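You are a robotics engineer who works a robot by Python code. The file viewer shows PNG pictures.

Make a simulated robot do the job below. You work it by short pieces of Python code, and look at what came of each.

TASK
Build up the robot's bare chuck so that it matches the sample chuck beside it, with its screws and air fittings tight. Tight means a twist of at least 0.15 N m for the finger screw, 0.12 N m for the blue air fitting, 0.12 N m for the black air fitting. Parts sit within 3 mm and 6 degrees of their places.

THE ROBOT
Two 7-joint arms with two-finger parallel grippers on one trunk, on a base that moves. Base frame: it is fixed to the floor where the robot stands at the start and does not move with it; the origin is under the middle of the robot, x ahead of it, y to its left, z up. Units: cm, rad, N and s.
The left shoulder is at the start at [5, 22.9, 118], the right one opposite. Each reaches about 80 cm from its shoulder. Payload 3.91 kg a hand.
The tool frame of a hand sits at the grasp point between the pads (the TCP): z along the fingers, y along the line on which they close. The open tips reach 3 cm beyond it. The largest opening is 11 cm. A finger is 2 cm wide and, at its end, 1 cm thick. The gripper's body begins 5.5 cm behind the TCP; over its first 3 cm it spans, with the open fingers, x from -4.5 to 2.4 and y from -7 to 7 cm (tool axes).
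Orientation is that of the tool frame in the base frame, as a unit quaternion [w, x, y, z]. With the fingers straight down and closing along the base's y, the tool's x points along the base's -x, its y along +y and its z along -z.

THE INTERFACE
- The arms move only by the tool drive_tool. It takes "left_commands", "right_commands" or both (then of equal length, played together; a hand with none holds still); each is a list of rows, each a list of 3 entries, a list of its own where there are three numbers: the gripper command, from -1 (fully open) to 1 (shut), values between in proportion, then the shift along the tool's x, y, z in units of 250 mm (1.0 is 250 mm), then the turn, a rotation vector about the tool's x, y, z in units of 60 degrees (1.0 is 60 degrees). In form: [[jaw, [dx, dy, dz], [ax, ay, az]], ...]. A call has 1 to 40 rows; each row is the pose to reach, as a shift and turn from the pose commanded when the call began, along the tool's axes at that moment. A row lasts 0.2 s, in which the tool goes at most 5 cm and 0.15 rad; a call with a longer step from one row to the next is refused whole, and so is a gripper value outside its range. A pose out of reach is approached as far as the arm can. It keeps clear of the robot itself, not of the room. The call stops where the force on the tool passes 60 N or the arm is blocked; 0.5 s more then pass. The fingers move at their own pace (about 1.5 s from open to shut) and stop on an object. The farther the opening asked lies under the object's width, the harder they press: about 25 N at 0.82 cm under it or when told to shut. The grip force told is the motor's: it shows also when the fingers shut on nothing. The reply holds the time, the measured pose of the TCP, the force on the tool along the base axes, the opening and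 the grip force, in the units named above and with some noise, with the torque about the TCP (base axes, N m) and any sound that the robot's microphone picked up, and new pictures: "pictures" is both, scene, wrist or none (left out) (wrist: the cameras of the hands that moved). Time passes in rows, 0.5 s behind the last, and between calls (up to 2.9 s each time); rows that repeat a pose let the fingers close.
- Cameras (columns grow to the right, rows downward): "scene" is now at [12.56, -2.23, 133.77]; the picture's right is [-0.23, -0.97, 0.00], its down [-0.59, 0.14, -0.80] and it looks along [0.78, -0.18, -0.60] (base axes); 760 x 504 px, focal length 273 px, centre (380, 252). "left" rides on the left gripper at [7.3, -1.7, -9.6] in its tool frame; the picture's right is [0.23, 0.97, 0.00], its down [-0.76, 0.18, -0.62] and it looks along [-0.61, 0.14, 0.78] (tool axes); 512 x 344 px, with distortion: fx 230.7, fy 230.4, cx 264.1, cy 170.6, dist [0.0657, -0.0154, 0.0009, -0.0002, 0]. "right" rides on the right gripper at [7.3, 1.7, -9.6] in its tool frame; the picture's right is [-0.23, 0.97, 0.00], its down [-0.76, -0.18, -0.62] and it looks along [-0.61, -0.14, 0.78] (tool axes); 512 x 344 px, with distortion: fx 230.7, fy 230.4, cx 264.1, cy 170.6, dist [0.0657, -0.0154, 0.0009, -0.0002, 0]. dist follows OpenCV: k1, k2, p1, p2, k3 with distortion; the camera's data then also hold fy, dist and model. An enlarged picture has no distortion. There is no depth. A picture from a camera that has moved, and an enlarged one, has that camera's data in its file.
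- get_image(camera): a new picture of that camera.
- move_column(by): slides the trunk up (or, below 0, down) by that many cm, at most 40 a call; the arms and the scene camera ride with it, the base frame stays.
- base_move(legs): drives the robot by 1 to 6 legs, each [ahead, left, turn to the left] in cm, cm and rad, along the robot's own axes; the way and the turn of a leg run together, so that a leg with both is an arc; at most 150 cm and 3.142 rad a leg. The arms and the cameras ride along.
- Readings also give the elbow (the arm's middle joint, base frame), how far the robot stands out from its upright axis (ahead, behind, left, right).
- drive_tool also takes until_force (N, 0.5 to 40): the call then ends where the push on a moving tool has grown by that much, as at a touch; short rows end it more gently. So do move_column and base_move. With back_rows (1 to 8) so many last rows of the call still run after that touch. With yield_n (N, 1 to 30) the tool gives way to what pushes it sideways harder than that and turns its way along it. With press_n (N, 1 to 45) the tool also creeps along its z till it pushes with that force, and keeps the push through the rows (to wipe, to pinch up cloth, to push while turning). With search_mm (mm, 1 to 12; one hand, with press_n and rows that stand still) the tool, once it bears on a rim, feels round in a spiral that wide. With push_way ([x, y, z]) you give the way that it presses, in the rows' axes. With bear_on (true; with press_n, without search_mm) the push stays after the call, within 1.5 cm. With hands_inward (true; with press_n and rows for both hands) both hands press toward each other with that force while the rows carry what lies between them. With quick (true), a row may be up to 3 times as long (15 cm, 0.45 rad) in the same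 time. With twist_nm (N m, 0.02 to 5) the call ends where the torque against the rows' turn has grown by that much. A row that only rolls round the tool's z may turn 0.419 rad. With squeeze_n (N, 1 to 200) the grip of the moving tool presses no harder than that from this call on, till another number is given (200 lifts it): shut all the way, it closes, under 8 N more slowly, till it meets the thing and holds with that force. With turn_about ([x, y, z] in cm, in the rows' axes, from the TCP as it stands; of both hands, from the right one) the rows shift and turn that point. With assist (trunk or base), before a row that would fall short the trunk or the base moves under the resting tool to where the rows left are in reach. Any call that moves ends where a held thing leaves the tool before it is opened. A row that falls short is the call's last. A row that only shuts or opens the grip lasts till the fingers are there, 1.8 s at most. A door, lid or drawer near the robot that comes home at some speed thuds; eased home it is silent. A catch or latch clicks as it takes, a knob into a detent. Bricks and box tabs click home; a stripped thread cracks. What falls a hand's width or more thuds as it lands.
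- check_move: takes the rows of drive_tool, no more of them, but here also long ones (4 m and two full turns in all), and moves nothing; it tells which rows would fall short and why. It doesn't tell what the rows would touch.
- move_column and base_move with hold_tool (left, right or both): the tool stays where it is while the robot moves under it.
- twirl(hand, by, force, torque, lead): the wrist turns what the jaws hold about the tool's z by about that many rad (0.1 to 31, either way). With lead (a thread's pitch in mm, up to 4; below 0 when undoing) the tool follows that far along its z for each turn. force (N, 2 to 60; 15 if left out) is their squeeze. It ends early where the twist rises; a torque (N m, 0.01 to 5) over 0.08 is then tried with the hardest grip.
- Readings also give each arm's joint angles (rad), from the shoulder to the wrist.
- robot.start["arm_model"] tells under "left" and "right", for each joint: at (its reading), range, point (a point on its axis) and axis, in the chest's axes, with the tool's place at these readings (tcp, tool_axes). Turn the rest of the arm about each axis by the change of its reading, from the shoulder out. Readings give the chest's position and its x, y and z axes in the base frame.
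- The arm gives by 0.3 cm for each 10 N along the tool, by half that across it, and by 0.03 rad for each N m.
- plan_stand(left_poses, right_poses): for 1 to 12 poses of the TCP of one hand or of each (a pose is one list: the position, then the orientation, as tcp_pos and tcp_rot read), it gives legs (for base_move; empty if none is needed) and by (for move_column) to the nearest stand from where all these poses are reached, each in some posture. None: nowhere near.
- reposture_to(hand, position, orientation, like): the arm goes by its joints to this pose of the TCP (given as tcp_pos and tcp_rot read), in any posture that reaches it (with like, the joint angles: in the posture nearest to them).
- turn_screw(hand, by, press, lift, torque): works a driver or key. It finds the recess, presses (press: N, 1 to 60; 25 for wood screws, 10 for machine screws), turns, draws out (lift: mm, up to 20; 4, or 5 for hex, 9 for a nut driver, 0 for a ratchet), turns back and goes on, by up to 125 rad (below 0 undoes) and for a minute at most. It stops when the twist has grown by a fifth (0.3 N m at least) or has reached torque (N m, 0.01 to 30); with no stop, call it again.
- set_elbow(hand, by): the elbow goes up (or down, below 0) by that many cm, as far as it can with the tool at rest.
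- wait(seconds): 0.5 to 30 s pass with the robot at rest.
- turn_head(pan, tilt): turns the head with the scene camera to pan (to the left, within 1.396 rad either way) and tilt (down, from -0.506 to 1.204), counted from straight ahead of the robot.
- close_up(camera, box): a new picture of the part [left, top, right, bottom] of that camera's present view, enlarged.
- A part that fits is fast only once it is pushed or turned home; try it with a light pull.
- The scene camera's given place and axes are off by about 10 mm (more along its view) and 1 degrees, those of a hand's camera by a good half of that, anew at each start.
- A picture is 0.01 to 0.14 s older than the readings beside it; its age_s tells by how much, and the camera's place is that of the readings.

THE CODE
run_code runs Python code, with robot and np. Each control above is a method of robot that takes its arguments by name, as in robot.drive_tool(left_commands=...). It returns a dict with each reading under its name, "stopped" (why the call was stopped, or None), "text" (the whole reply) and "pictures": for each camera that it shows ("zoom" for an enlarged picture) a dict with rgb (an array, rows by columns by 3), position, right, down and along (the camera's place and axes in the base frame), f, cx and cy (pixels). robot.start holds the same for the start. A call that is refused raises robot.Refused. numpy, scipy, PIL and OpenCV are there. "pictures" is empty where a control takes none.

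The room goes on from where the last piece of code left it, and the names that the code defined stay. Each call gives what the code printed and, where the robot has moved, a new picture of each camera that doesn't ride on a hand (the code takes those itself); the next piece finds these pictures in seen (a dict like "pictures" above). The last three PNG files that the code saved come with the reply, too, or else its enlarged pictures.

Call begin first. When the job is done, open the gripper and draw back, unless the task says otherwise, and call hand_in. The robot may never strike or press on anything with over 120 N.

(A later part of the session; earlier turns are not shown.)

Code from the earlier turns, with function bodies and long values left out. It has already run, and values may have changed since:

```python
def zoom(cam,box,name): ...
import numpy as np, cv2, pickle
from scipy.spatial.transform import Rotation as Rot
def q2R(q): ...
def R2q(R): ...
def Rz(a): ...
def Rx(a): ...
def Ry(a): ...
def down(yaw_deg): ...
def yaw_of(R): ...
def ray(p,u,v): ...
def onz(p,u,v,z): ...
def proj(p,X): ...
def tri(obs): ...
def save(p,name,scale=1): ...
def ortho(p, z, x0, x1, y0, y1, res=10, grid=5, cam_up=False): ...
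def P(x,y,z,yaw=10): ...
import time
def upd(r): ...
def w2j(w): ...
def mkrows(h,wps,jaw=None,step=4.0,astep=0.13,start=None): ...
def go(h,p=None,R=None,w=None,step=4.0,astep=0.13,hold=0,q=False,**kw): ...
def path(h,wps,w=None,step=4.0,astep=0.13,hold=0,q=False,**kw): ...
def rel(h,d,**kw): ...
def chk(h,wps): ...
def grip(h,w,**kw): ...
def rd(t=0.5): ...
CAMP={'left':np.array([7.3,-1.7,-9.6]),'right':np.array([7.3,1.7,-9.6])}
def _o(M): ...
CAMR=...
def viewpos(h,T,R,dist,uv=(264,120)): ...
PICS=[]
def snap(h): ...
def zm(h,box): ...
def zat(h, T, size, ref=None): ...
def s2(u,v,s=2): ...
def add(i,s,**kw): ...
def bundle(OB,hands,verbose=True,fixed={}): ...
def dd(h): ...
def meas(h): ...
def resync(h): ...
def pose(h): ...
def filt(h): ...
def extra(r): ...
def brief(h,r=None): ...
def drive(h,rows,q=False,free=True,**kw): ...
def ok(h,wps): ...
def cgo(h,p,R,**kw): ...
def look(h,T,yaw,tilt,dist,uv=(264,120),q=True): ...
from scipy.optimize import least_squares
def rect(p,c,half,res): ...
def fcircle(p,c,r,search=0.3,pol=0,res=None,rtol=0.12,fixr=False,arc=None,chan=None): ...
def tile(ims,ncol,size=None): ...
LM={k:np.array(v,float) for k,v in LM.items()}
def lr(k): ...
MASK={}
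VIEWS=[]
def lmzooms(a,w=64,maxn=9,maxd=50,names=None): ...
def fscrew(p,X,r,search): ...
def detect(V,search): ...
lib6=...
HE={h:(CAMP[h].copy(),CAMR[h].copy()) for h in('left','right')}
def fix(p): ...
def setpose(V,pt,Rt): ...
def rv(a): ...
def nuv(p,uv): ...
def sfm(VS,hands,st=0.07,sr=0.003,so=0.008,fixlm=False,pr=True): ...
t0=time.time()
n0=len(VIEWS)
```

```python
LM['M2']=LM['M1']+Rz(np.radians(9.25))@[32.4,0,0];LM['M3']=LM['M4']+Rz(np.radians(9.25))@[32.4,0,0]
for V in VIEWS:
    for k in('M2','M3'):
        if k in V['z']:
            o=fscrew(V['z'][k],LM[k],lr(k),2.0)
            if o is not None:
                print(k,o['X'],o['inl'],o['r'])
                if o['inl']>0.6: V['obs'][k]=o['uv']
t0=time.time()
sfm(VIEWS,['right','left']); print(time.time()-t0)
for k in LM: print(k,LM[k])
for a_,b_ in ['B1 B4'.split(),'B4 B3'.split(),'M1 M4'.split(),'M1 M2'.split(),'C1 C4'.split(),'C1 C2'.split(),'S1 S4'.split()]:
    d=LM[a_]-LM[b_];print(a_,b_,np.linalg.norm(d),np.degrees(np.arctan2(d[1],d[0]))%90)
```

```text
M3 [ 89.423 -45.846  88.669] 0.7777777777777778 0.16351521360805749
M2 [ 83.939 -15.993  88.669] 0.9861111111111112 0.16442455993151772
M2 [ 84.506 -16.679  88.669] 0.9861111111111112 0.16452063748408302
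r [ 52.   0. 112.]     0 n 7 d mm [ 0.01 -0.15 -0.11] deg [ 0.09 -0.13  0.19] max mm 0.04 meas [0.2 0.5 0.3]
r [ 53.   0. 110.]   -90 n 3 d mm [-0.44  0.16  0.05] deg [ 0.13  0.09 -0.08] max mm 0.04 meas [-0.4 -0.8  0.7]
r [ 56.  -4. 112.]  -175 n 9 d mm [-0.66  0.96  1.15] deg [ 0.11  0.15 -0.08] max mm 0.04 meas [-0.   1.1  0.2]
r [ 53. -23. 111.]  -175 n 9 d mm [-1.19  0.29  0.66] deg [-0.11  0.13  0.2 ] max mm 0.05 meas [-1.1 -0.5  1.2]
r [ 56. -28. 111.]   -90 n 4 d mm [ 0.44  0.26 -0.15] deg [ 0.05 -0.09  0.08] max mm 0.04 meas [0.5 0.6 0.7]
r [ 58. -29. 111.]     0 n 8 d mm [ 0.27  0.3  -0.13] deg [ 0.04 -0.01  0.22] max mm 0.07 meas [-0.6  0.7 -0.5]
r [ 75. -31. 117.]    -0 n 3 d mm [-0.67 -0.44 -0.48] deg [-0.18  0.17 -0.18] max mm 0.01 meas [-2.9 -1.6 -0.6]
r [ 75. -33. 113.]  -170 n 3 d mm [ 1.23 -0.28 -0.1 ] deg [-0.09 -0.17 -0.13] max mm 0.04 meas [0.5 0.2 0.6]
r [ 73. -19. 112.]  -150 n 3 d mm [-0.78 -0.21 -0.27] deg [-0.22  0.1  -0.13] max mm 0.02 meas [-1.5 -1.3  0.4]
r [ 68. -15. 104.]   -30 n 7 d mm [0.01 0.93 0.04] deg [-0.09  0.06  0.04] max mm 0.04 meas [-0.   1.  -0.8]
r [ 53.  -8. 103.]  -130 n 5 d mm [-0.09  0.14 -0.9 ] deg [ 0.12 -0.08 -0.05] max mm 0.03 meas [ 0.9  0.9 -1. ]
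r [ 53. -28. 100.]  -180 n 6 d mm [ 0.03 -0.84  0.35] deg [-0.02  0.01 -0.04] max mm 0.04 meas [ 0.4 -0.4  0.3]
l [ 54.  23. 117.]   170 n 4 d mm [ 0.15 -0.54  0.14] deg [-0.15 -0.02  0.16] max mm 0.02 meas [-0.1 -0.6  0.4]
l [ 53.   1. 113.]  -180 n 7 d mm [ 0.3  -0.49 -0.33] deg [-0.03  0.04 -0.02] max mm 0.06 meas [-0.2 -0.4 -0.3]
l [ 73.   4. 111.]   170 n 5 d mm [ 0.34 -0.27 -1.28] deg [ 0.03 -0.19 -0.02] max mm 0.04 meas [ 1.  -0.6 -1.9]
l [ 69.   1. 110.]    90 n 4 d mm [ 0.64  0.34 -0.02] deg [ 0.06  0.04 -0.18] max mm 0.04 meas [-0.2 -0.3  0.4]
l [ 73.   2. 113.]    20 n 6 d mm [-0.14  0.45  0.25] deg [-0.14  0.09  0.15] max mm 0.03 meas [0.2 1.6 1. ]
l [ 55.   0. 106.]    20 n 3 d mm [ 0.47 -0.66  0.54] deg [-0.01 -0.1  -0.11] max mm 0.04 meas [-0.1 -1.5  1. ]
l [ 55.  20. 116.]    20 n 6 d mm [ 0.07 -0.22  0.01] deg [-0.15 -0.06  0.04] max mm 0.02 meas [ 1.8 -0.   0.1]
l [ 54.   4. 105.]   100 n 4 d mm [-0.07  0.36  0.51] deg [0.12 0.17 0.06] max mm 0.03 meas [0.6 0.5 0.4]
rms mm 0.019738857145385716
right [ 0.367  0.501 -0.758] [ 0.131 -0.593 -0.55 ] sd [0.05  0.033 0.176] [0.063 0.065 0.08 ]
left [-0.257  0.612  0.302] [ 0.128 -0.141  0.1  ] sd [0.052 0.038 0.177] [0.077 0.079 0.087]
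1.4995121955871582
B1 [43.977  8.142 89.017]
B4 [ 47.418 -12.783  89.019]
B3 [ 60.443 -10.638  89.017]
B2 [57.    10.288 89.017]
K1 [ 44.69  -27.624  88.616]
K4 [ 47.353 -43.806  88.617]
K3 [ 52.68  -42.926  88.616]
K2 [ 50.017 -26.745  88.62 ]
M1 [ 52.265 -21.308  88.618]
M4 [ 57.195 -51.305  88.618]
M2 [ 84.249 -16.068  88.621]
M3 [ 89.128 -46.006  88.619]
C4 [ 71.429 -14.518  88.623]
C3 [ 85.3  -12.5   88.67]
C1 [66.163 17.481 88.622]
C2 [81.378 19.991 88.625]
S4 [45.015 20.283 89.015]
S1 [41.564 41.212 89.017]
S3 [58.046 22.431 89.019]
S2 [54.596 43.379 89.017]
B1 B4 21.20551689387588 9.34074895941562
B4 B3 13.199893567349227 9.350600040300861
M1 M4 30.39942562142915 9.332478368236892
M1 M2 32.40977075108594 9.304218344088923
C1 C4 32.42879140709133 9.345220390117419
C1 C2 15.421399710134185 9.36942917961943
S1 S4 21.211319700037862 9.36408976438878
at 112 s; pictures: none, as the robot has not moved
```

```python
lib7=r'''
TH=np.radians(9.34)
def Wc(u,v,z,O=None):
    O=OB_ if O is None else O
    return np.array([O[0],O[1],0])+Rz(TH)@np.array([u,v,z],float)
def Cw(X,O=None):
    O=OB_ if O is None else O
    return Rz(-TH)@(np.array(X,float)-np.array([O[0],O[1],0]))
def localize(V,st=0.06,sr=0.0025,so=0.004,pr=True):
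    ks=list(V['obs']);h=V['hand']
    p0=0.6*V['cmd'][0]+0.4*V['meas'][0];R0_=V['cmd'][1]
    if ks:
        n=np.array([nuv(V['z'][k],V['obs'][k]) for k in ks]);X=np.array([LM[k] for k in ks])
        def res(x):
            pt=p0+x[:3];Rt=rv(x[3:])@R0_
            Y=(X-(pt+Rt@HE[h][0]))@(Rt@HE[h][1])
            return np.concatenate([((Y[:,:2]/Y[:,2:]-n)*Y[:,2:]).ravel()/so,x[:3]/st,x[3:]/sr])
        s=least_squares(res,np.zeros(6),x_scale='jac');s=least_squares(res,s.x,loss='soft_l1',f_scale=2.5,x_scale='jac')
        x=s.x;e=np.abs(res(x)[:-6]).max()*so*10;sd=np.sqrt(np.diag(np.linalg.inv(s.jac.T@s.jac)))
    else: x=np.zeros(6);e=0;sd=np.full(6,st)
    setpose(V,p0+x[:3],rv(x[3:])@R0_);V['sd']=sd
    if pr: print('loc',h,ks,'true-cmd mm',((V['true'][0]-V['cmd'][0])*10).round(2),'deg',np.degrees(x[3:]).round(2),'sd',(sd[:3]*10).round(2),'max %.2f'%e)
def here(h,maxn=6,pr=True,names=None):
    a=snap(h);V=lmzooms(a,maxn=maxn,names=names);detect(V,0.45);localize(V,pr=pr);V['more']=[];return V
def view(h,T,yaw,tilt,dist,uv=(264,110),maxn=6):
    R=down(yaw)@Ry(np.radians(tilt));p=viewpos(h,T,R,dist,uv)
    cgo(h,p,R,hold=2,q=True)
    return here(h,maxn)
def zv(V,T,size):
    z=zat(V['hand'],T,size,V['a']);z['tcp']=V['true'];fix(z);V.setdefault('more',[]).append(z);return z
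def lab(p,s=1,flip=False):
    im=cv2.resize(p['rgb'],None,fx=s,fy=s,interpolation=cv2.INTER_CUBIC) if s!=1 else p['rgb'].copy()
    cv2.putText(im,'#%d'%p['id'],(4,16),0,0.55,(255,0,255),2);return im
'''
open('lib.py','a').write(lib7); exec(lib7)
OB_=np.mean([LM[k] for k in('B1','B2','B3','B4')],0); OS_=np.mean([LM[k] for k in('S1','S2','S3','S4')],0)
print(OB_,OS_,Cw(OS_))
LM['C3']=LM['C4']+LM['C2']-LM['C1']
rel('left',[0,0,8],q=True)
VS1=view('left',Wc(0,0,95,OS_),185,25,28,uv=(264,110))
z1=zv(VS1,Wc(0,0,96,OS_),19)
VS2=view('left',Wc(0,0,95,OS_),25,0,30,uv=(264,110))
z2=zv(VS2,Wc(0,0,97,OS_),15); z3=zv(VS2,Wc(0,-9.5,94,OS_),11); z4=zv(VS2,Wc(0,9.5,94,OS_),11)
save(lab(z1,2),'a.png');save(lab(z2,2),'b.png');save(tile([lab(z3,1.5),lab(z4,1.5)],2),'c.png')
```

```text
[52.21  -1.248 89.017] [49.805 31.826 89.017] [ 2.995 33.026 89.017]
loc left ['S1', 'S2', 'S4', 'S3', 'C1', 'B2'] true-cmd mm [-1.31  0.06 -0.64] deg [-0.16 -0.1   0.09] sd [0.13 0.12 0.07] max 0.14
loc left ['S1', 'S3', 'B2', 'S2'] true-cmd mm [-1.98  0.57 -0.61] deg [ 0.1  -0.06 -0.08] sd [0.27 0.18 0.1 ] max 0.07
at 121 s; pictures: scene, a.png, b.png, c.png
```

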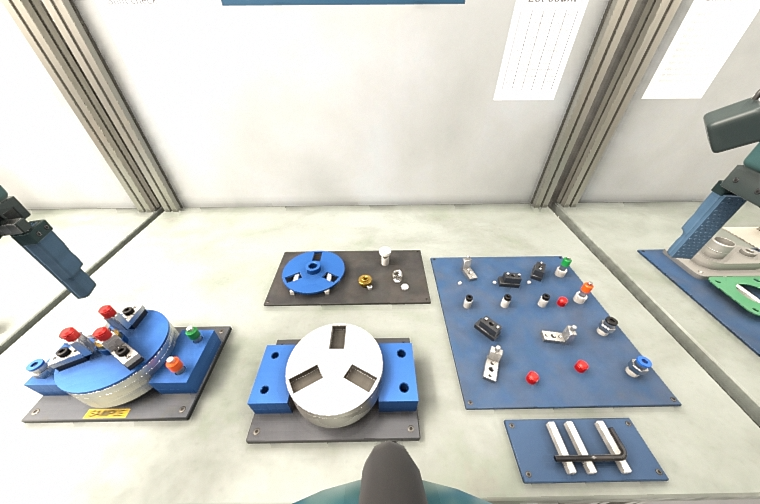

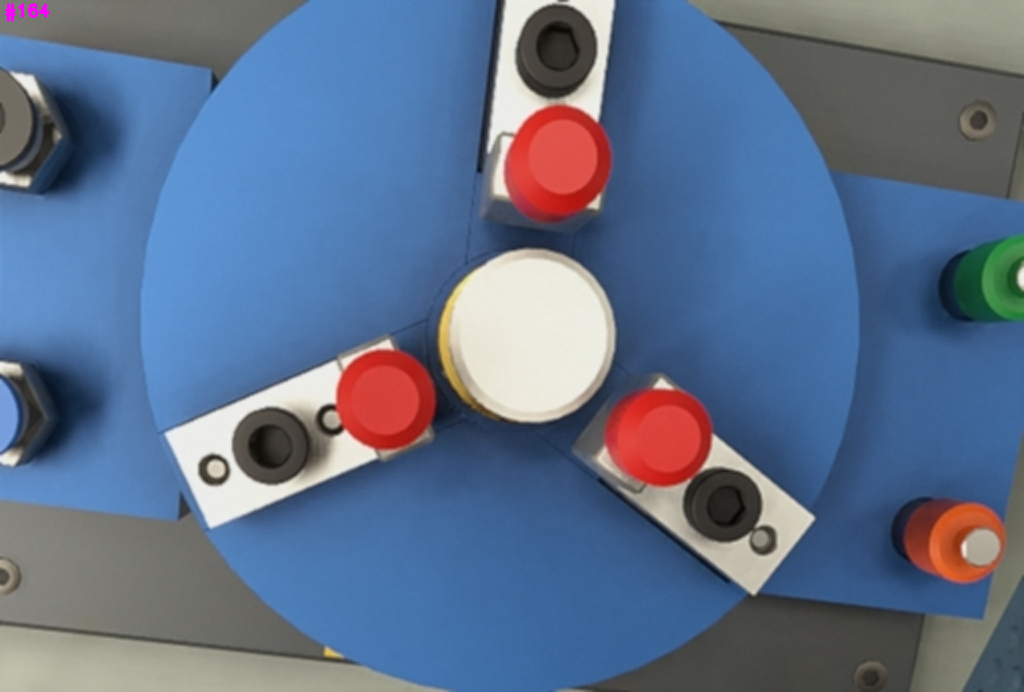

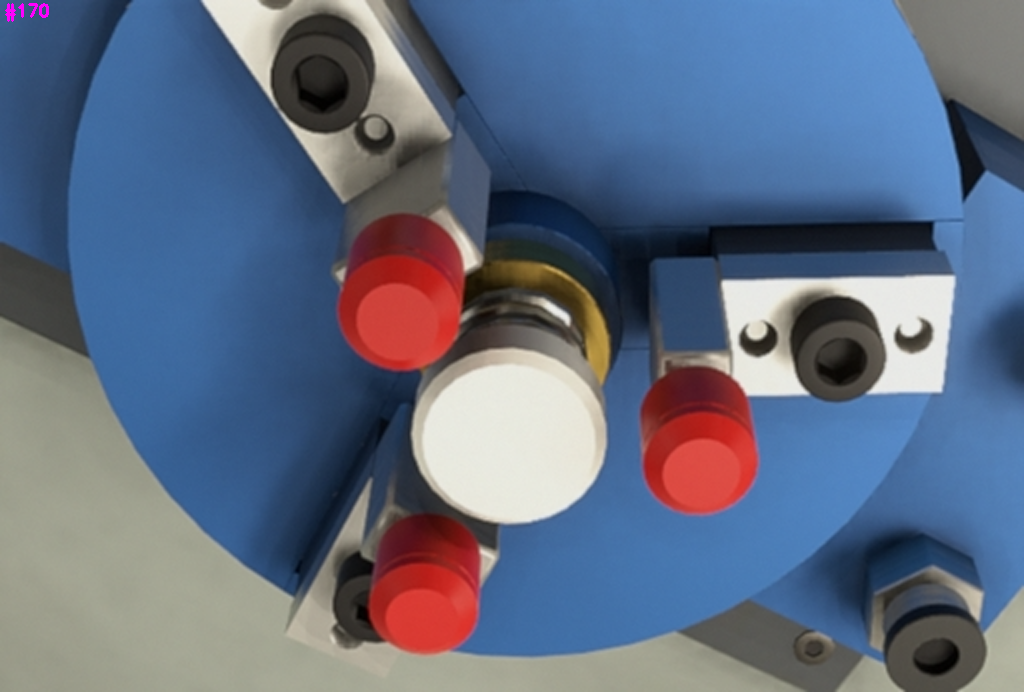

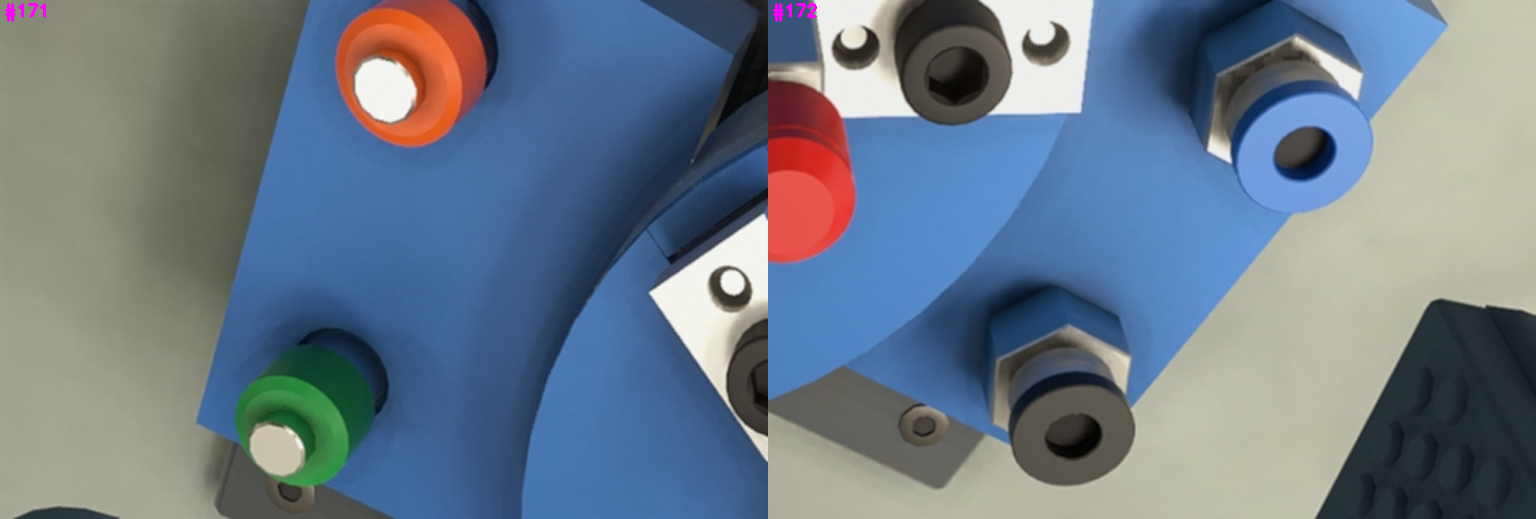

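```python
def T2(*obs,s=2):
    X,e=tri([(PICS[i],)+s2(u,v,s) for i,u,v in obs]); return X,e
def jf(X,phi,O=None): return Rz(-np.radians(phi))@Cw(X,O)
for nm,o in [('fo1',[(164,163,433),(170,944,391)]),('fo2',[(164,212,528),(170,955,275)]),('dow',[(164,213,469),(170,913,334)]),('dow in',[(164,332,419),(170,758,337)]),('screw',[(164,268,445),(170,840,360)]),('cap',[(164,386,400),(170,702,474)]),('pin',[(164,534,334),(170,507,442)])]:
    X,e=T2(*o); print(nm,jf(X,120,OS_),e)
def onplane(p,u,v,P0,n):
    o,d=ray(p,u,v); return o+d*((np.array(P0)-o)@n)/(d@n)
nB=Rz(TH+np.radians(120))@np.array([0,1.,0])
for nm,uv,off in [('win outer',(934,222),0.95),('win inner',(711,227),0.95),('f bot outer',(945,251),0.9),('post bot inner',(652,260),0.9),('post bot outer',(717,257),0.9),('f top in',(721,280),0.9),('post top',(727,352),0.9),('post top in',(658,352),0.9),('rim',(963,219),0.95)]:
    print(nm,jf(onplane(PICS[170],*s2(*uv),OS_+nB*off,nB),120,OS_))
def onaxis(p,u,v,c):
    o,d=ray(p,u,v); t=((np.array(c)[:2]-o[:2])@d[:2])/(d[:2]@d[:2]); X=o+t*d; return X[2],np.linalg.norm(X[:2]-np.array(c)[:2])
for nm,o in [('orange',[(164,)+s2(981,546),(171,)+s2(386,88,1.5)])]:
    X,e=tri([(PICS[i],u,v) for i,u,v in o]); print(nm,Cw(X,OS_),e)
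```

```text
fo1 [ 6.35  -0.899 97.015] [0. 0.]
fo2 [ 6.294  0.925 97.046] [0.014 0.014]
dow [ 5.823 -0.007 96.955] [0.008 0.008]
dow in [ 3.552  0.002 96.97 ] [0.008 0.008]
screw [ 4.68  -0.024 97.712] [0.013 0.013]
cap [  2.501   0.018 100.985] [0.011 0.011]
pin [-0.028 -0.016 99.962] [0. 0.]
win outer [ 6.299  0.95  95.172]
win inner [ 2.959  0.95  95.179]
f bot outer [ 6.314  0.9   96.137]
post bot inner [ 2.035  0.9   96.236]
post bot outer [ 2.987  0.9   96.177]
f top in [ 2.992  0.9   96.99 ]
post top [ 2.92  0.9  99.3 ]
post top in [ 2.005  0.9   99.258]
rim [ 6.747  0.95  95.081]
orange [-2.602 -9.831 95.592] [0.014 0.014]
at 121 s; pictures: none, as the robot has not moved
```

```python
rel('left',[0,0,5],q=True)
VB1=view('left',Wc(0,0,93),185,28,26,uv=(264,110))
z1=zv(VB1,Wc(0,0,94.8),22); z5=zv(VB1,Wc(0,9.6,93),12); z6=zv(VB1,Wc(0,-9.6,93),12)
VB2=view('left',Wc(0,0,93),25,-3,29,uv=(264,110))
z2=zv(VB2,Wc(0,0,94.8),17); z3=zv(VB2,Wc(0,-9.6,93),10); z4=zv(VB2,Wc(0,9.6,93),10)
save(lab(z1,2),'a.png');save(lab(z2,2),'b.png');save(tile([lab(z3,1.5),lab(z4,1.5),lab(z5,1.5),lab(z6,1.5)],2),'c.png')
```

```text
CHECK: left hand would fall short: row 7, 8, 9, 10 (row 7: joint 4 at its end (1 is at the shoulder); short by 3.2 cm and 0.279 rad; the last pose is in reach with the trunk moved by -5.0 cm; with assist the robot looks for a place from which the rows are in reach)
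Traceback (most recent call last):
  File "code32", line 3, in <module>
    VB1=view('left',Wc(0,0,93),185,28,26,uv=(264,110))
Exception: unreachable
at 122 s; pictures: scene
```

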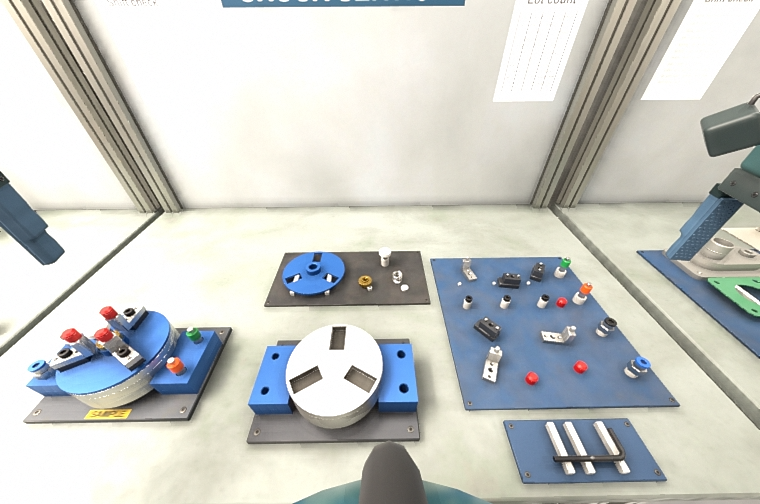

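```python
VB2=view('left',Wc(0,0,93),25,-3,29,uv=(264,110))
z2=zv(VB2,Wc(0,0,94.8),17); z3=zv(VB2,Wc(0,-9.6,93),10); z4=zv(VB2,Wc(0,9.6,93),10)
VB1=view('left',Wc(0,0,93),185,28,26,uv=(264,110))
z1=zv(VB1,Wc(0,0,94.8),22); z5=zv(VB1,Wc(0,9.6,93),12); z6=zv(VB1,Wc(0,-9.6,93),12)
save(lab(z1,2),'a.png');save(lab(z2,2),'b.png');save(tile([lab(z3,1.5),lab(z4,1.5),lab(z5,1.5),lab(z6,1.5)],2),'c.png')
```

```text
loc left ['B1', 'S4', 'C1'] true-cmd mm [0.1  1.36 0.18] deg [0.1  0.23 0.05] sd [0.15 0.16 0.29] max 0.01
CHECK: left hand would fall short: row 8, 9, 10 (row 8: joint 4 at its end (1 is at the shoulder); short by 0.5 cm and 0.279 rad; the last pose is in reach with the trunk moved by -5.0 cm; with assist the robot looks for a place from which the rows are in reach)
Traceback (most recent call last):
  File "code33", line 4, in <module>
    VB1=view('left',Wc(0,0,93),185,28,26,uv=(264,110))
Exception: unreachable
at 124 s; pictures: scene, 415_zoom.png, 416_zoom.png, 417_zoom.png
```

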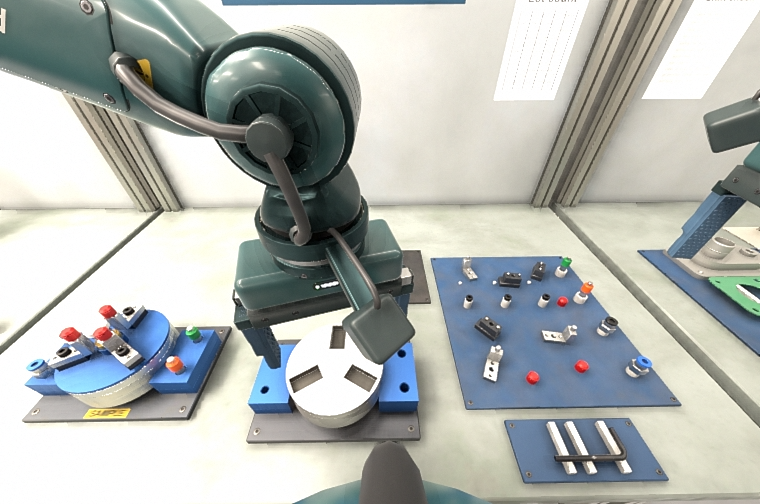

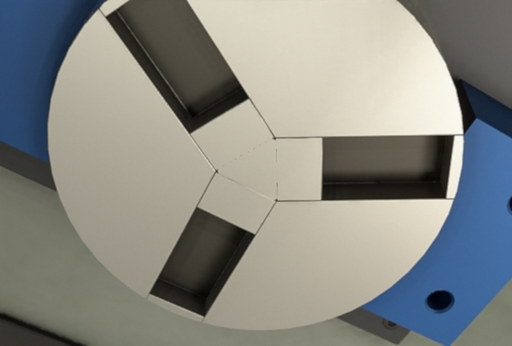

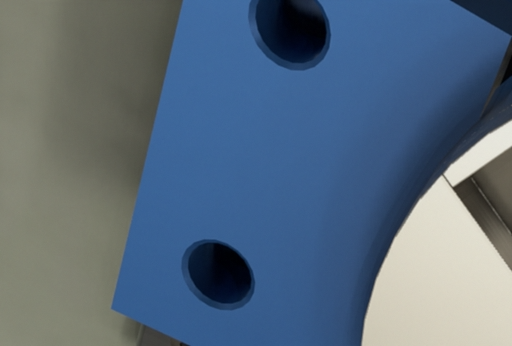

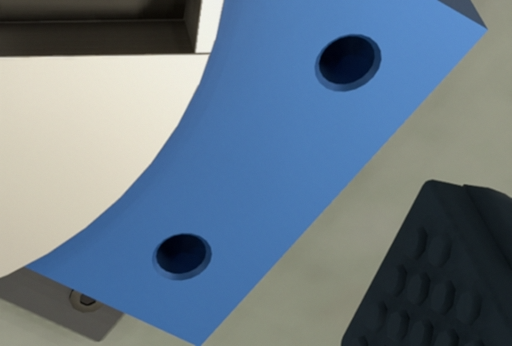

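```python
VB1=view('left',Wc(0,0,93),185,12,28,uv=(264,90))
z1=zv(VB1,Wc(0,0,94.8),22); z5=zv(VB1,Wc(0,9.6,93),12); z6=zv(VB1,Wc(0,-9.6,93),12)
save(lab(z1,2),'a.png');save(lab(z2,2),'b.png');save(tile([lab(z3,1.5),lab(z4,1.5),lab(z5,1.5),lab(z6,1.5)],2),'c.png')
```

```text
loc left ['B3', 'B1', 'B4', 'S4', 'M1', 'K2'] true-cmd mm [ 0.79 -0.16 -0.93] deg [ 0.14 -0.14 -0.1 ] sd [0.22 0.08 0.04] max 0.03
at 129 s; pictures: scene, a.png, b.png, c.png
```

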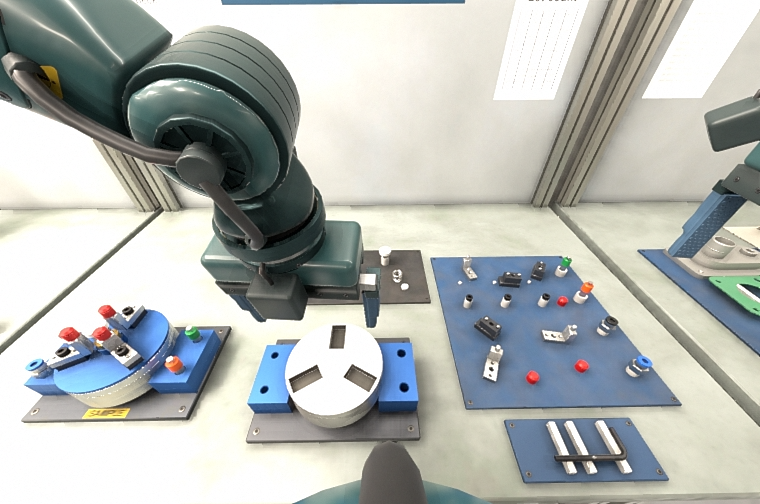

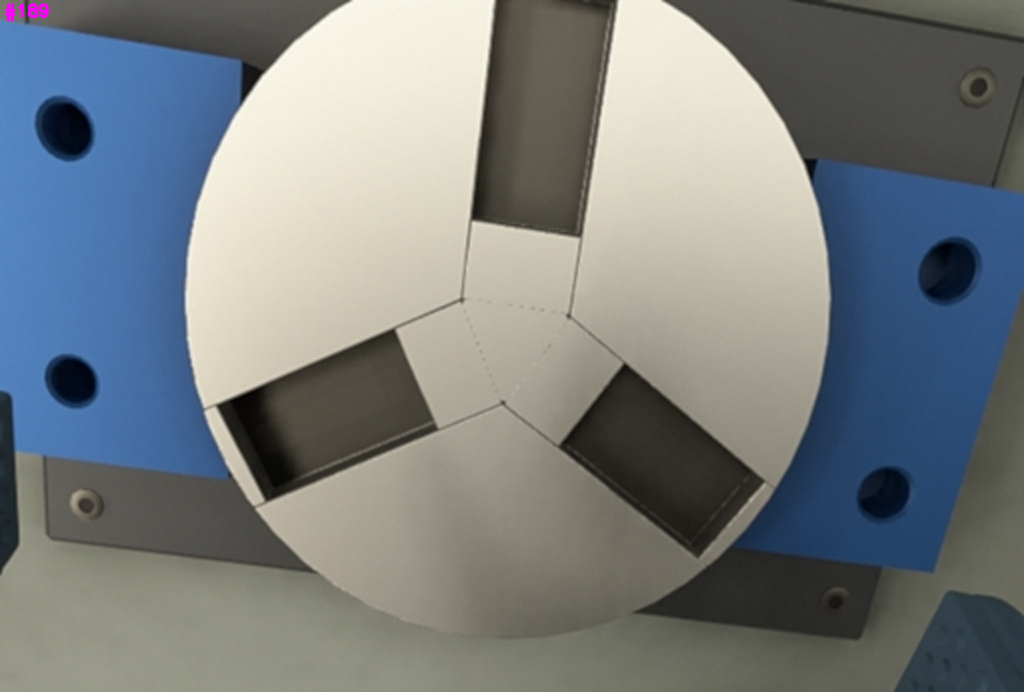

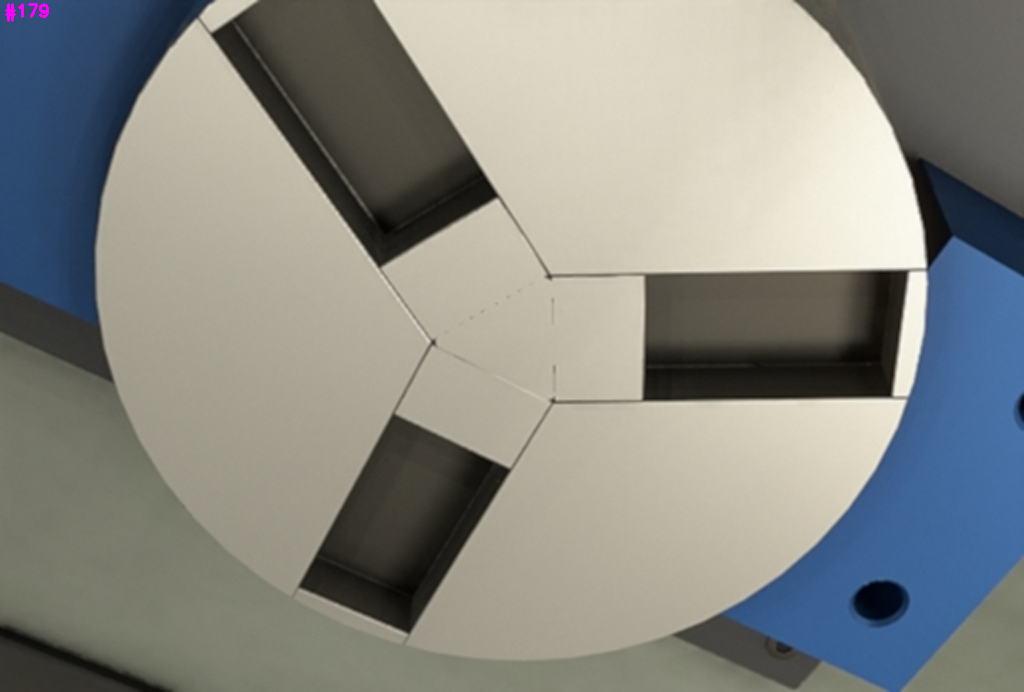

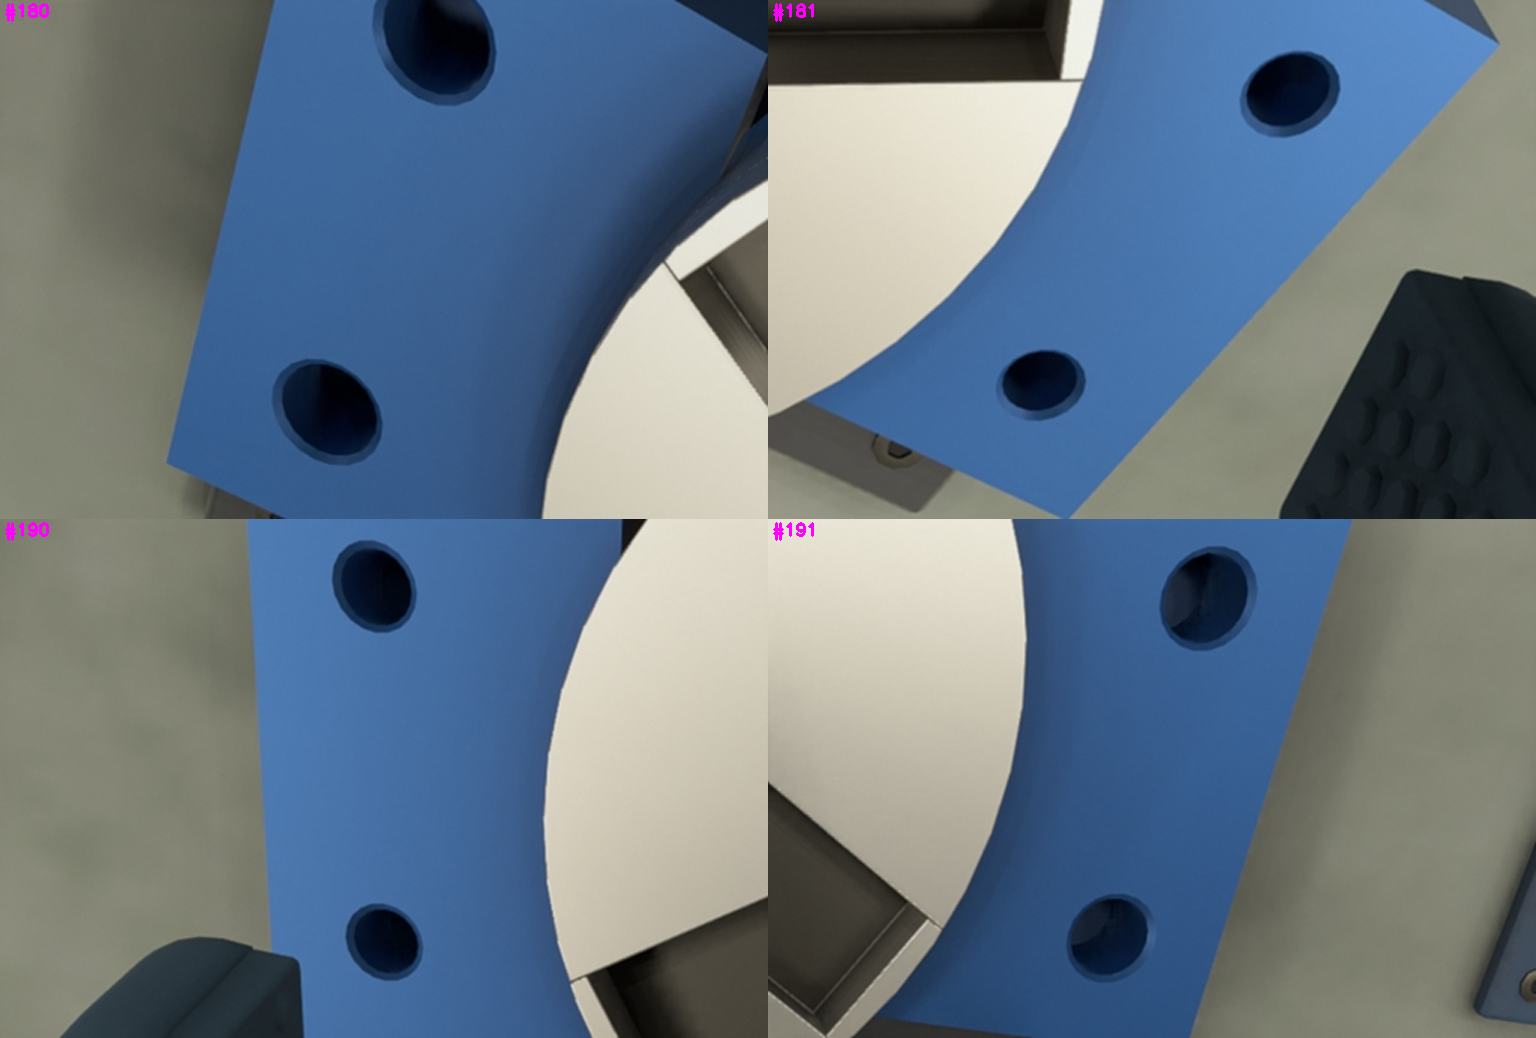

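```python
for nm,phi,o in [('triA',0,[(189,462,300),(179,553,401)]),('triB',0,[(189,569,316),(179,433,343)]),('triC',0,[(189,503,403),(179,549,276)]),
 ('A in1',0,[(189,472,220),(179,510,470)]),('A in2',0,[(189,580,237),(179,394,414)]),
 ('B in1',120,[(189,395,329),(179,643,400)]),('B in2',120,[(189,437,429),(179,645,276)]),('B out1',120,[(189,216,405),(179,892,397)]),('B out2',120,[(189,267,501),(179,909,270)]),
 ('C in1',240,[(189,624,364),(179,380,267)]),('C in2',240,[(189,560,445),(179,498,197)]),('C out',240,[(189,765,481),(179,213,34)])]:
    X,e=T2(*o); print(nm,jf(X,phi),e)
nB=Rz(TH+np.radians(120))@np.array([0,1.,0])
print('floor',jf(onplane(PICS[179],*s2(760,364),OB_-nB*1.14,nB),120))
for nm,o in [('green',[(180,327,411),(191,1208-768,598-519)]),('orange',[(180,434,42),(191,1111-768,937-519)]),('black',[(181,1041-768,385),(190,374,586-519)]),('blue',[(181,1290-768,94),(190,384,942-519)])]:
    X,e=T2(*o,s=1.5); print(nm,Cw(X),e)
X,e=T2((180,167,462),(189,0,0),s=1.5)
print(Cw(onz(PICS[180],*s2(167,462,1.5),92.8)),Cw(onz(PICS[189],*s2(934,572),92.8)),Cw(onz(PICS[189],*s2(242,60),92.8)))
```

```text
triA [ 0.647  1.137 94.733] [0.002 0.002]
triB [ 0.653 -1.128 94.755] [0.003 0.003]
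triC [-1.313 -0.002 94.733] [0.007 0.007]
A in1 [ 2.192  1.121 94.776] [0.005 0.005]
A in2 [ 2.196 -1.115 94.724] [0.005 0.005]
B in1 [ 2.192 -1.126 94.745] [0.001 0.001]
B in2 [ 2.201  1.111 94.731] [0.011 0.011]
B out1 [ 6.406 -1.142 94.727] [0.004 0.004]
B out2 [ 6.392  1.141 94.71 ] [0.021 0.021]
C in1 [ 2.198  1.105 94.762] [0.002 0.002]
C in2 [ 2.194 -1.107 94.712] [0.024 0.024]
C out [ 6.383  1.129 94.708] [0.01 0.01]
floor [ 4.283 -1.14  93.527]
green [ 2.613 -9.811 92.492] [0.003 0.003]
orange [-2.572 -9.783 92.572] [0.001 0.001]
black [ 2.611  9.822 92.503] [0.008 0.008]
blue [-2.604  9.814 92.512] [0.001 0.001]
[  4.231 -11.514  92.8  ] [ -4.309 -11.487  92.8  ] [ 4.404  6.143 92.8  ]
at 129 s; pictures: none, as the robot has not moved
```

```python
VC1=view('left',[74,3,90],180,15,32,uv=(264,110))
z1=zv(VC1,[74.5,10.5,90],19); z5=zv(VC1,[76,-4.5,90.5],16)
VC2=view('left',[74,2,90],20,-10,32,uv=(264,100))
z2=zv(VC2,[74.5,10.5,90],17); z3=zv(VC2,[76,-4.5,90.5],14)
save(tile([lab(z1,1.5),lab(z2,1.5)],2),'a.png');save(lab(z5,2),'b.png');save(lab(z3,2),'c.png')
```

```text
loc left ['C3', 'B2', 'M2', 'B3'] true-cmd mm [1.77 0.77 0.31] deg [ 0.12  0.21 -0.12] sd [0.21 0.17 0.07] max 0.10
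loc left ['C1', 'M2', 'S3', 'C2'] true-cmd mm [-0.66  0.89 -0.39] deg [ 0.15 -0.22 -0.22] sd [0.12 0.14 0.05] max 0.02
at 136 s; pictures: scene, a.png, b.png, c.png
```

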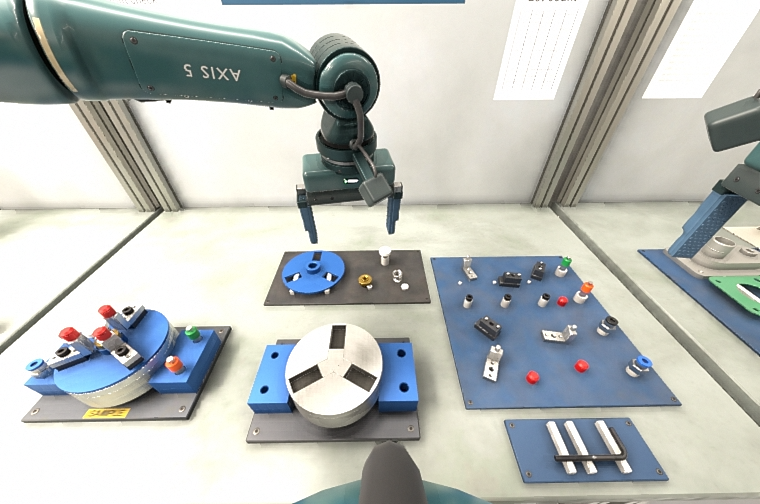

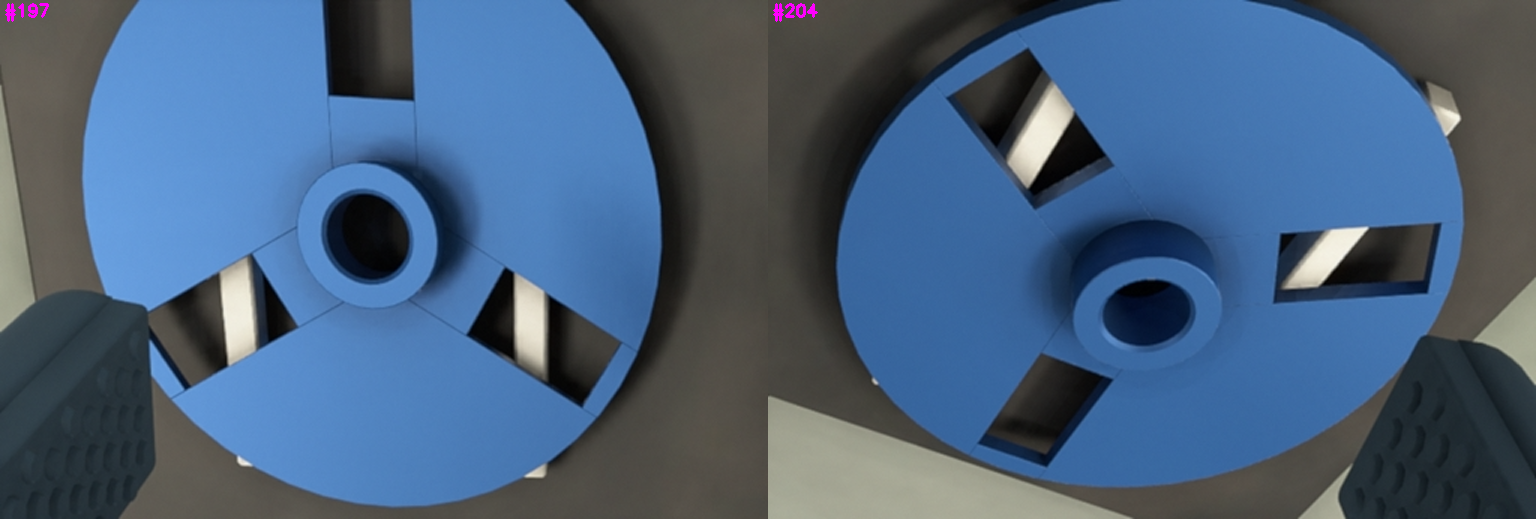

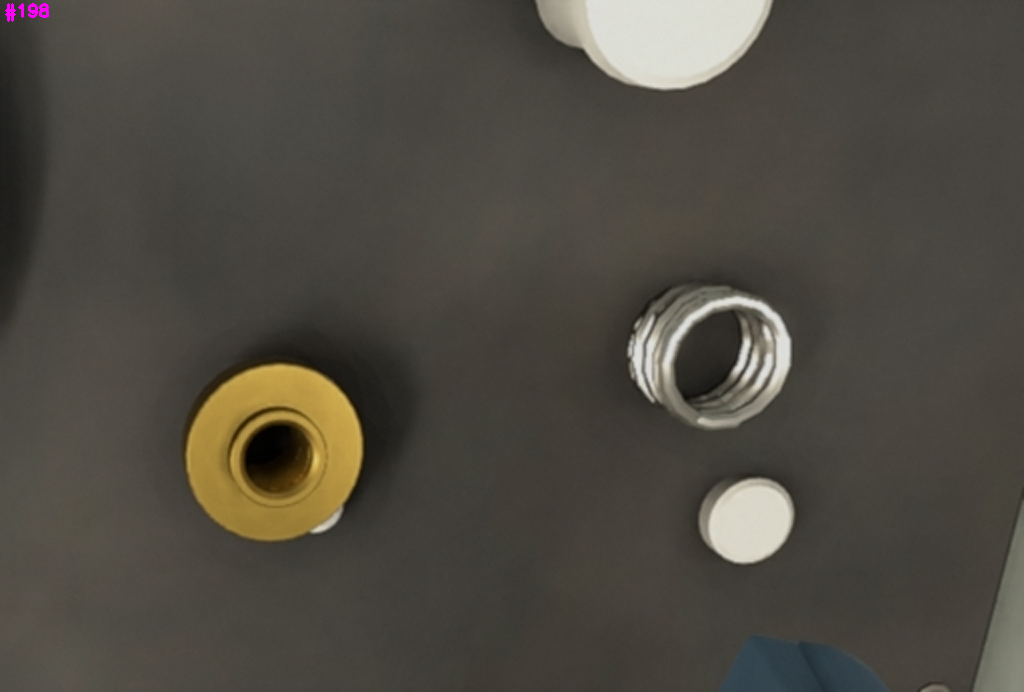

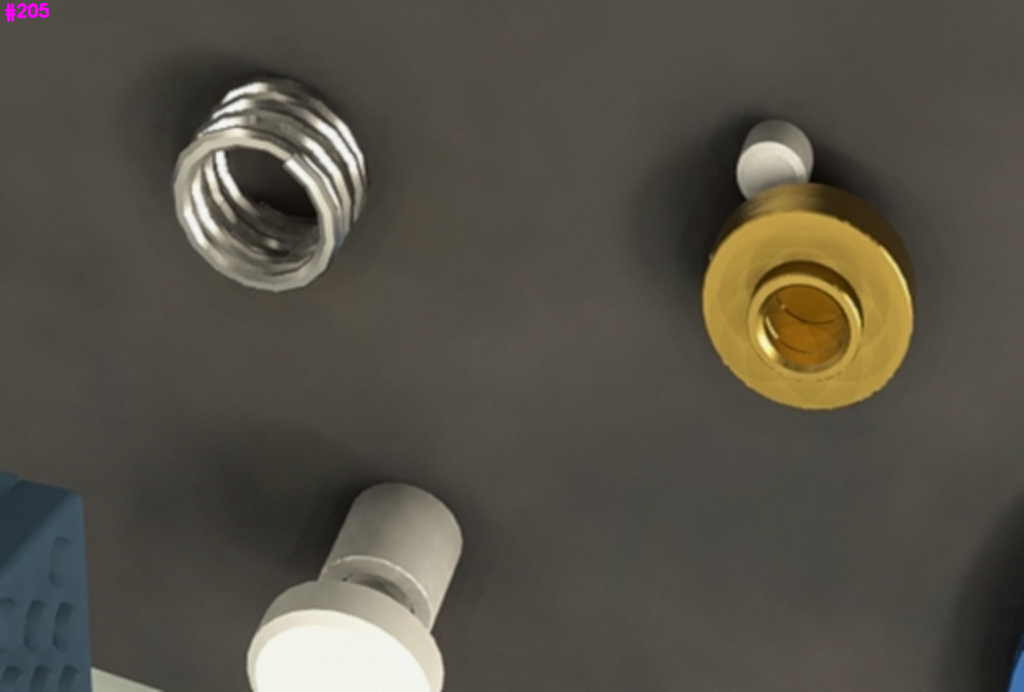

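```python
lib8=r'''
def mcircle(ps,c,r,search=0.25,pol=0,its=3,rtol=0.1,name=None,fixz=False,**kw):
    c=np.array(c,float)
    for it in range(its):
        os_=[fcircle(p,c,r,search if it==0 else 0.1,pol,rtol=rtol,res=min(160,50/r),**kw) for p in ps]
        g=[(p,o) for p,o in zip(ps,os_) if o is not None]
        if len(g)>1 and not fixz: c,e=tri([(p,*o['uv']) for p,o in g])
        else: c=np.mean([o['X'] for p,o in g],0); e=np.array([np.linalg.norm(o['X']-c) for p,o in g])
        r=np.mean([o['r'] for p,o in g])
    if name: print(name,c,'r',[round(o['r'],3) for p,o in g],'inl',[round(o['inl'],2) for p,o in g],'e',e)
    return c,r,[o['vis'] for p,o in g]
def T2(*obs,s=2):
    return tri([(PICS[i],)+s2(u,v,s) for i,u,v in obs])
def s2(u,v,s=2): return ((u+.5)/s-.5,(v+.5)/s-.5)
'''
open('lib.py','a').write(lib8); exec(lib8)
cw=[]
for o in [[(197,329,95),(204,1113-768,378)],[(197,414,100),(204,1044-768,353)],[(197,251,253),(204,1273-768,303)],[(197,299,328),(204,1280-768,234)],[(197,186,390),(204,1442-768,223)],
          [(197,504,267),(204,1035-768,209)],[(197,467,334),(204,1114-768,167)],[(197,622,342),(204,947-768,96)],[(197,585,407),(204,1029-768,47)]]:
    X,e=T2(*o,s=1.5); print(X,e); cw.append(X)
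vs=[]
X,e=T2((197,368,235),(204,1148-768,313),s=1.5)
hub,r,v=mcircle([PICS[197],PICS[204]],X,1.5,name='hub');vs+=v
_,r,v=mcircle([PICS[197],PICS[204]],hub,0.97,name='hub bore',fixz=True,its=1);vs+=v
X,e=T2((198,274,452),(205,807,310))
br,r,v=mcircle([PICS[198],PICS[205]],X,1.35,name='brass');vs+=v
X,e=T2((198,278,458),(205,804,324))
brt,r,v=mcircle([PICS[198],PICS[205]],X,0.7,name='brass top');vs+=v
X,e=T2((198,727,360),(205,256,208)); print(X,e)
sp,r,v=mcircle([PICS[198],PICS[205]],X,1.0,name='spring');vs+=v
save(tile(vs,4,300),'a.png')
for X in cw: print(Rz(-TH)@(X-hub))
```

```text
[77.823 12.068 90.01 ] [0.014 0.014]
[78.124 10.196 90.032] [0.024 0.024]
[73.979 13.52  90.049] [0.019 0.019]
[72.463 12.248 90.106] [0.01 0.01]
[70.346 14.857 90.072] [0.006 0.006]
[74.942  7.567 90.031] [0.022 0.022]
[73.163  8.235 90.055] [0.004 0.004]
[73.767  4.428 89.973] [0. 0.]
[71.957  5.073 90.026] [0.039 0.039]
hub [75.085 10.639 91.308] r [np.float64(1.573), np.float64(1.6)] inl [np.float64(1.0), np.float64(1.0)] e [0.005 0.005]
hub bore [75.033 10.629 91.308] r [np.float64(0.99), np.float64(0.932)] inl [np.float64(0.79), np.float64(1.0)] e [0.052 0.052]
brass [73.525 -1.32  90.305] r [np.float64(1.399), np.float64(1.394)] inl [np.float64(0.93), np.float64(1.0)] e [0.011 0.011]
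brass top [73.562 -1.314 90.221] r [np.float64(0.687), np.float64(0.727)] inl [np.float64(0.69), np.float64(0.72)] e [0.016 0.016]
[76.398 -8.004 90.097] [0.018 0.018]
spring [76.381 -7.954 90.282] r [np.float64(1.014), np.float64(1.015)] inl [np.float64(0.99), np.float64(0.81)] e [0.009 0.009]
[ 2.933  0.965 -1.298]
[ 2.926 -0.931 -1.277]
[-0.624  3.022 -1.259]
[-2.327  2.013 -1.203]
[-3.992  4.931 -1.237]
[-0.64  -3.008 -1.277]
[-2.287 -2.06  -1.253]
[-2.309 -5.916 -1.335]
[-3.99  -4.985 -1.282]
at 136 s; pictures: a.png
```

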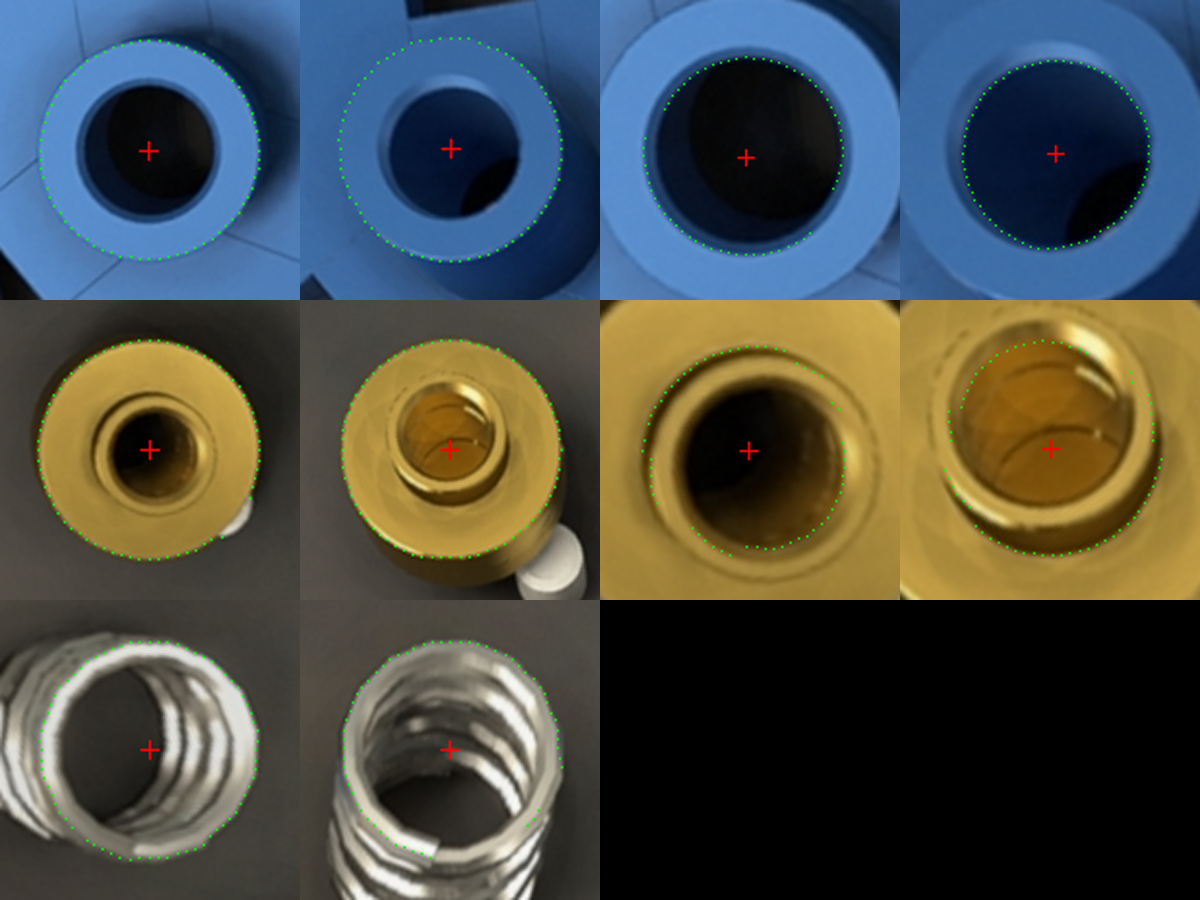

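```python
cgo('left',[58,30,118],down(100),q=True)
PP={'J1':(65.6,-26.0,90.5),'J2':(79.2,-32,90.5),'J3':(81.8,-38.3,90.5),'F1':(58.2,-25.5,90),'F2':(65.8,-37.5,90),'F3':(80.5,-23.7,90),
'T1':(70.7,-22.6,91),'T2':(72,-30,91),'T3':(73.2,-37.3,91),'R1':(57.2,-31.3,89.6),'R2':(60.2,-39.4,89.6),'R3':(74.2,-41,89.6),
'G':(82.6,-43.5,91.5),'O':(75.5,-44.8,91.5),'KF':(68.2,-46,91),'BF':(60.7,-47.2,91)}
def vis_(V,T,m=15):
    u,v=proj(V['a'],T)[0]
    return m<u<511-m and m<v<343-m and not MASK[V['hand']][int(v),int(u)]
ZP={}
def zparts(V,names=None,size=8):
    out=[]
    for k,T in PP.items():
        if names is not None and k not in names: continue
        if vis_(V,T):
            z=zv(V,T,size); ZP.setdefault(k,[]).append(z); im=lab(z); cv2.putText(im,k,(70,16),0,0.55,(255,255,0),2); out.append(im)
    return out
VM1=view('right',[70,-34,89],-160,22,36,uv=(264,95))
o1=zparts(VM1); save(tile(o1[:9],3),'a.png'); save(tile(o1[9:],3),'b.png'); save(VM1['a'],'c.png')
```

```text
loc right ['M4', 'K2', 'C4', 'B3'] true-cmd mm [ 0.53  0.22 -0.44] deg [-0.14  0.01  0.11] sd [0.16 0.18 0.07] max 0.04
at 142 s; pictures: scene, a.png, b.png, c.png
```

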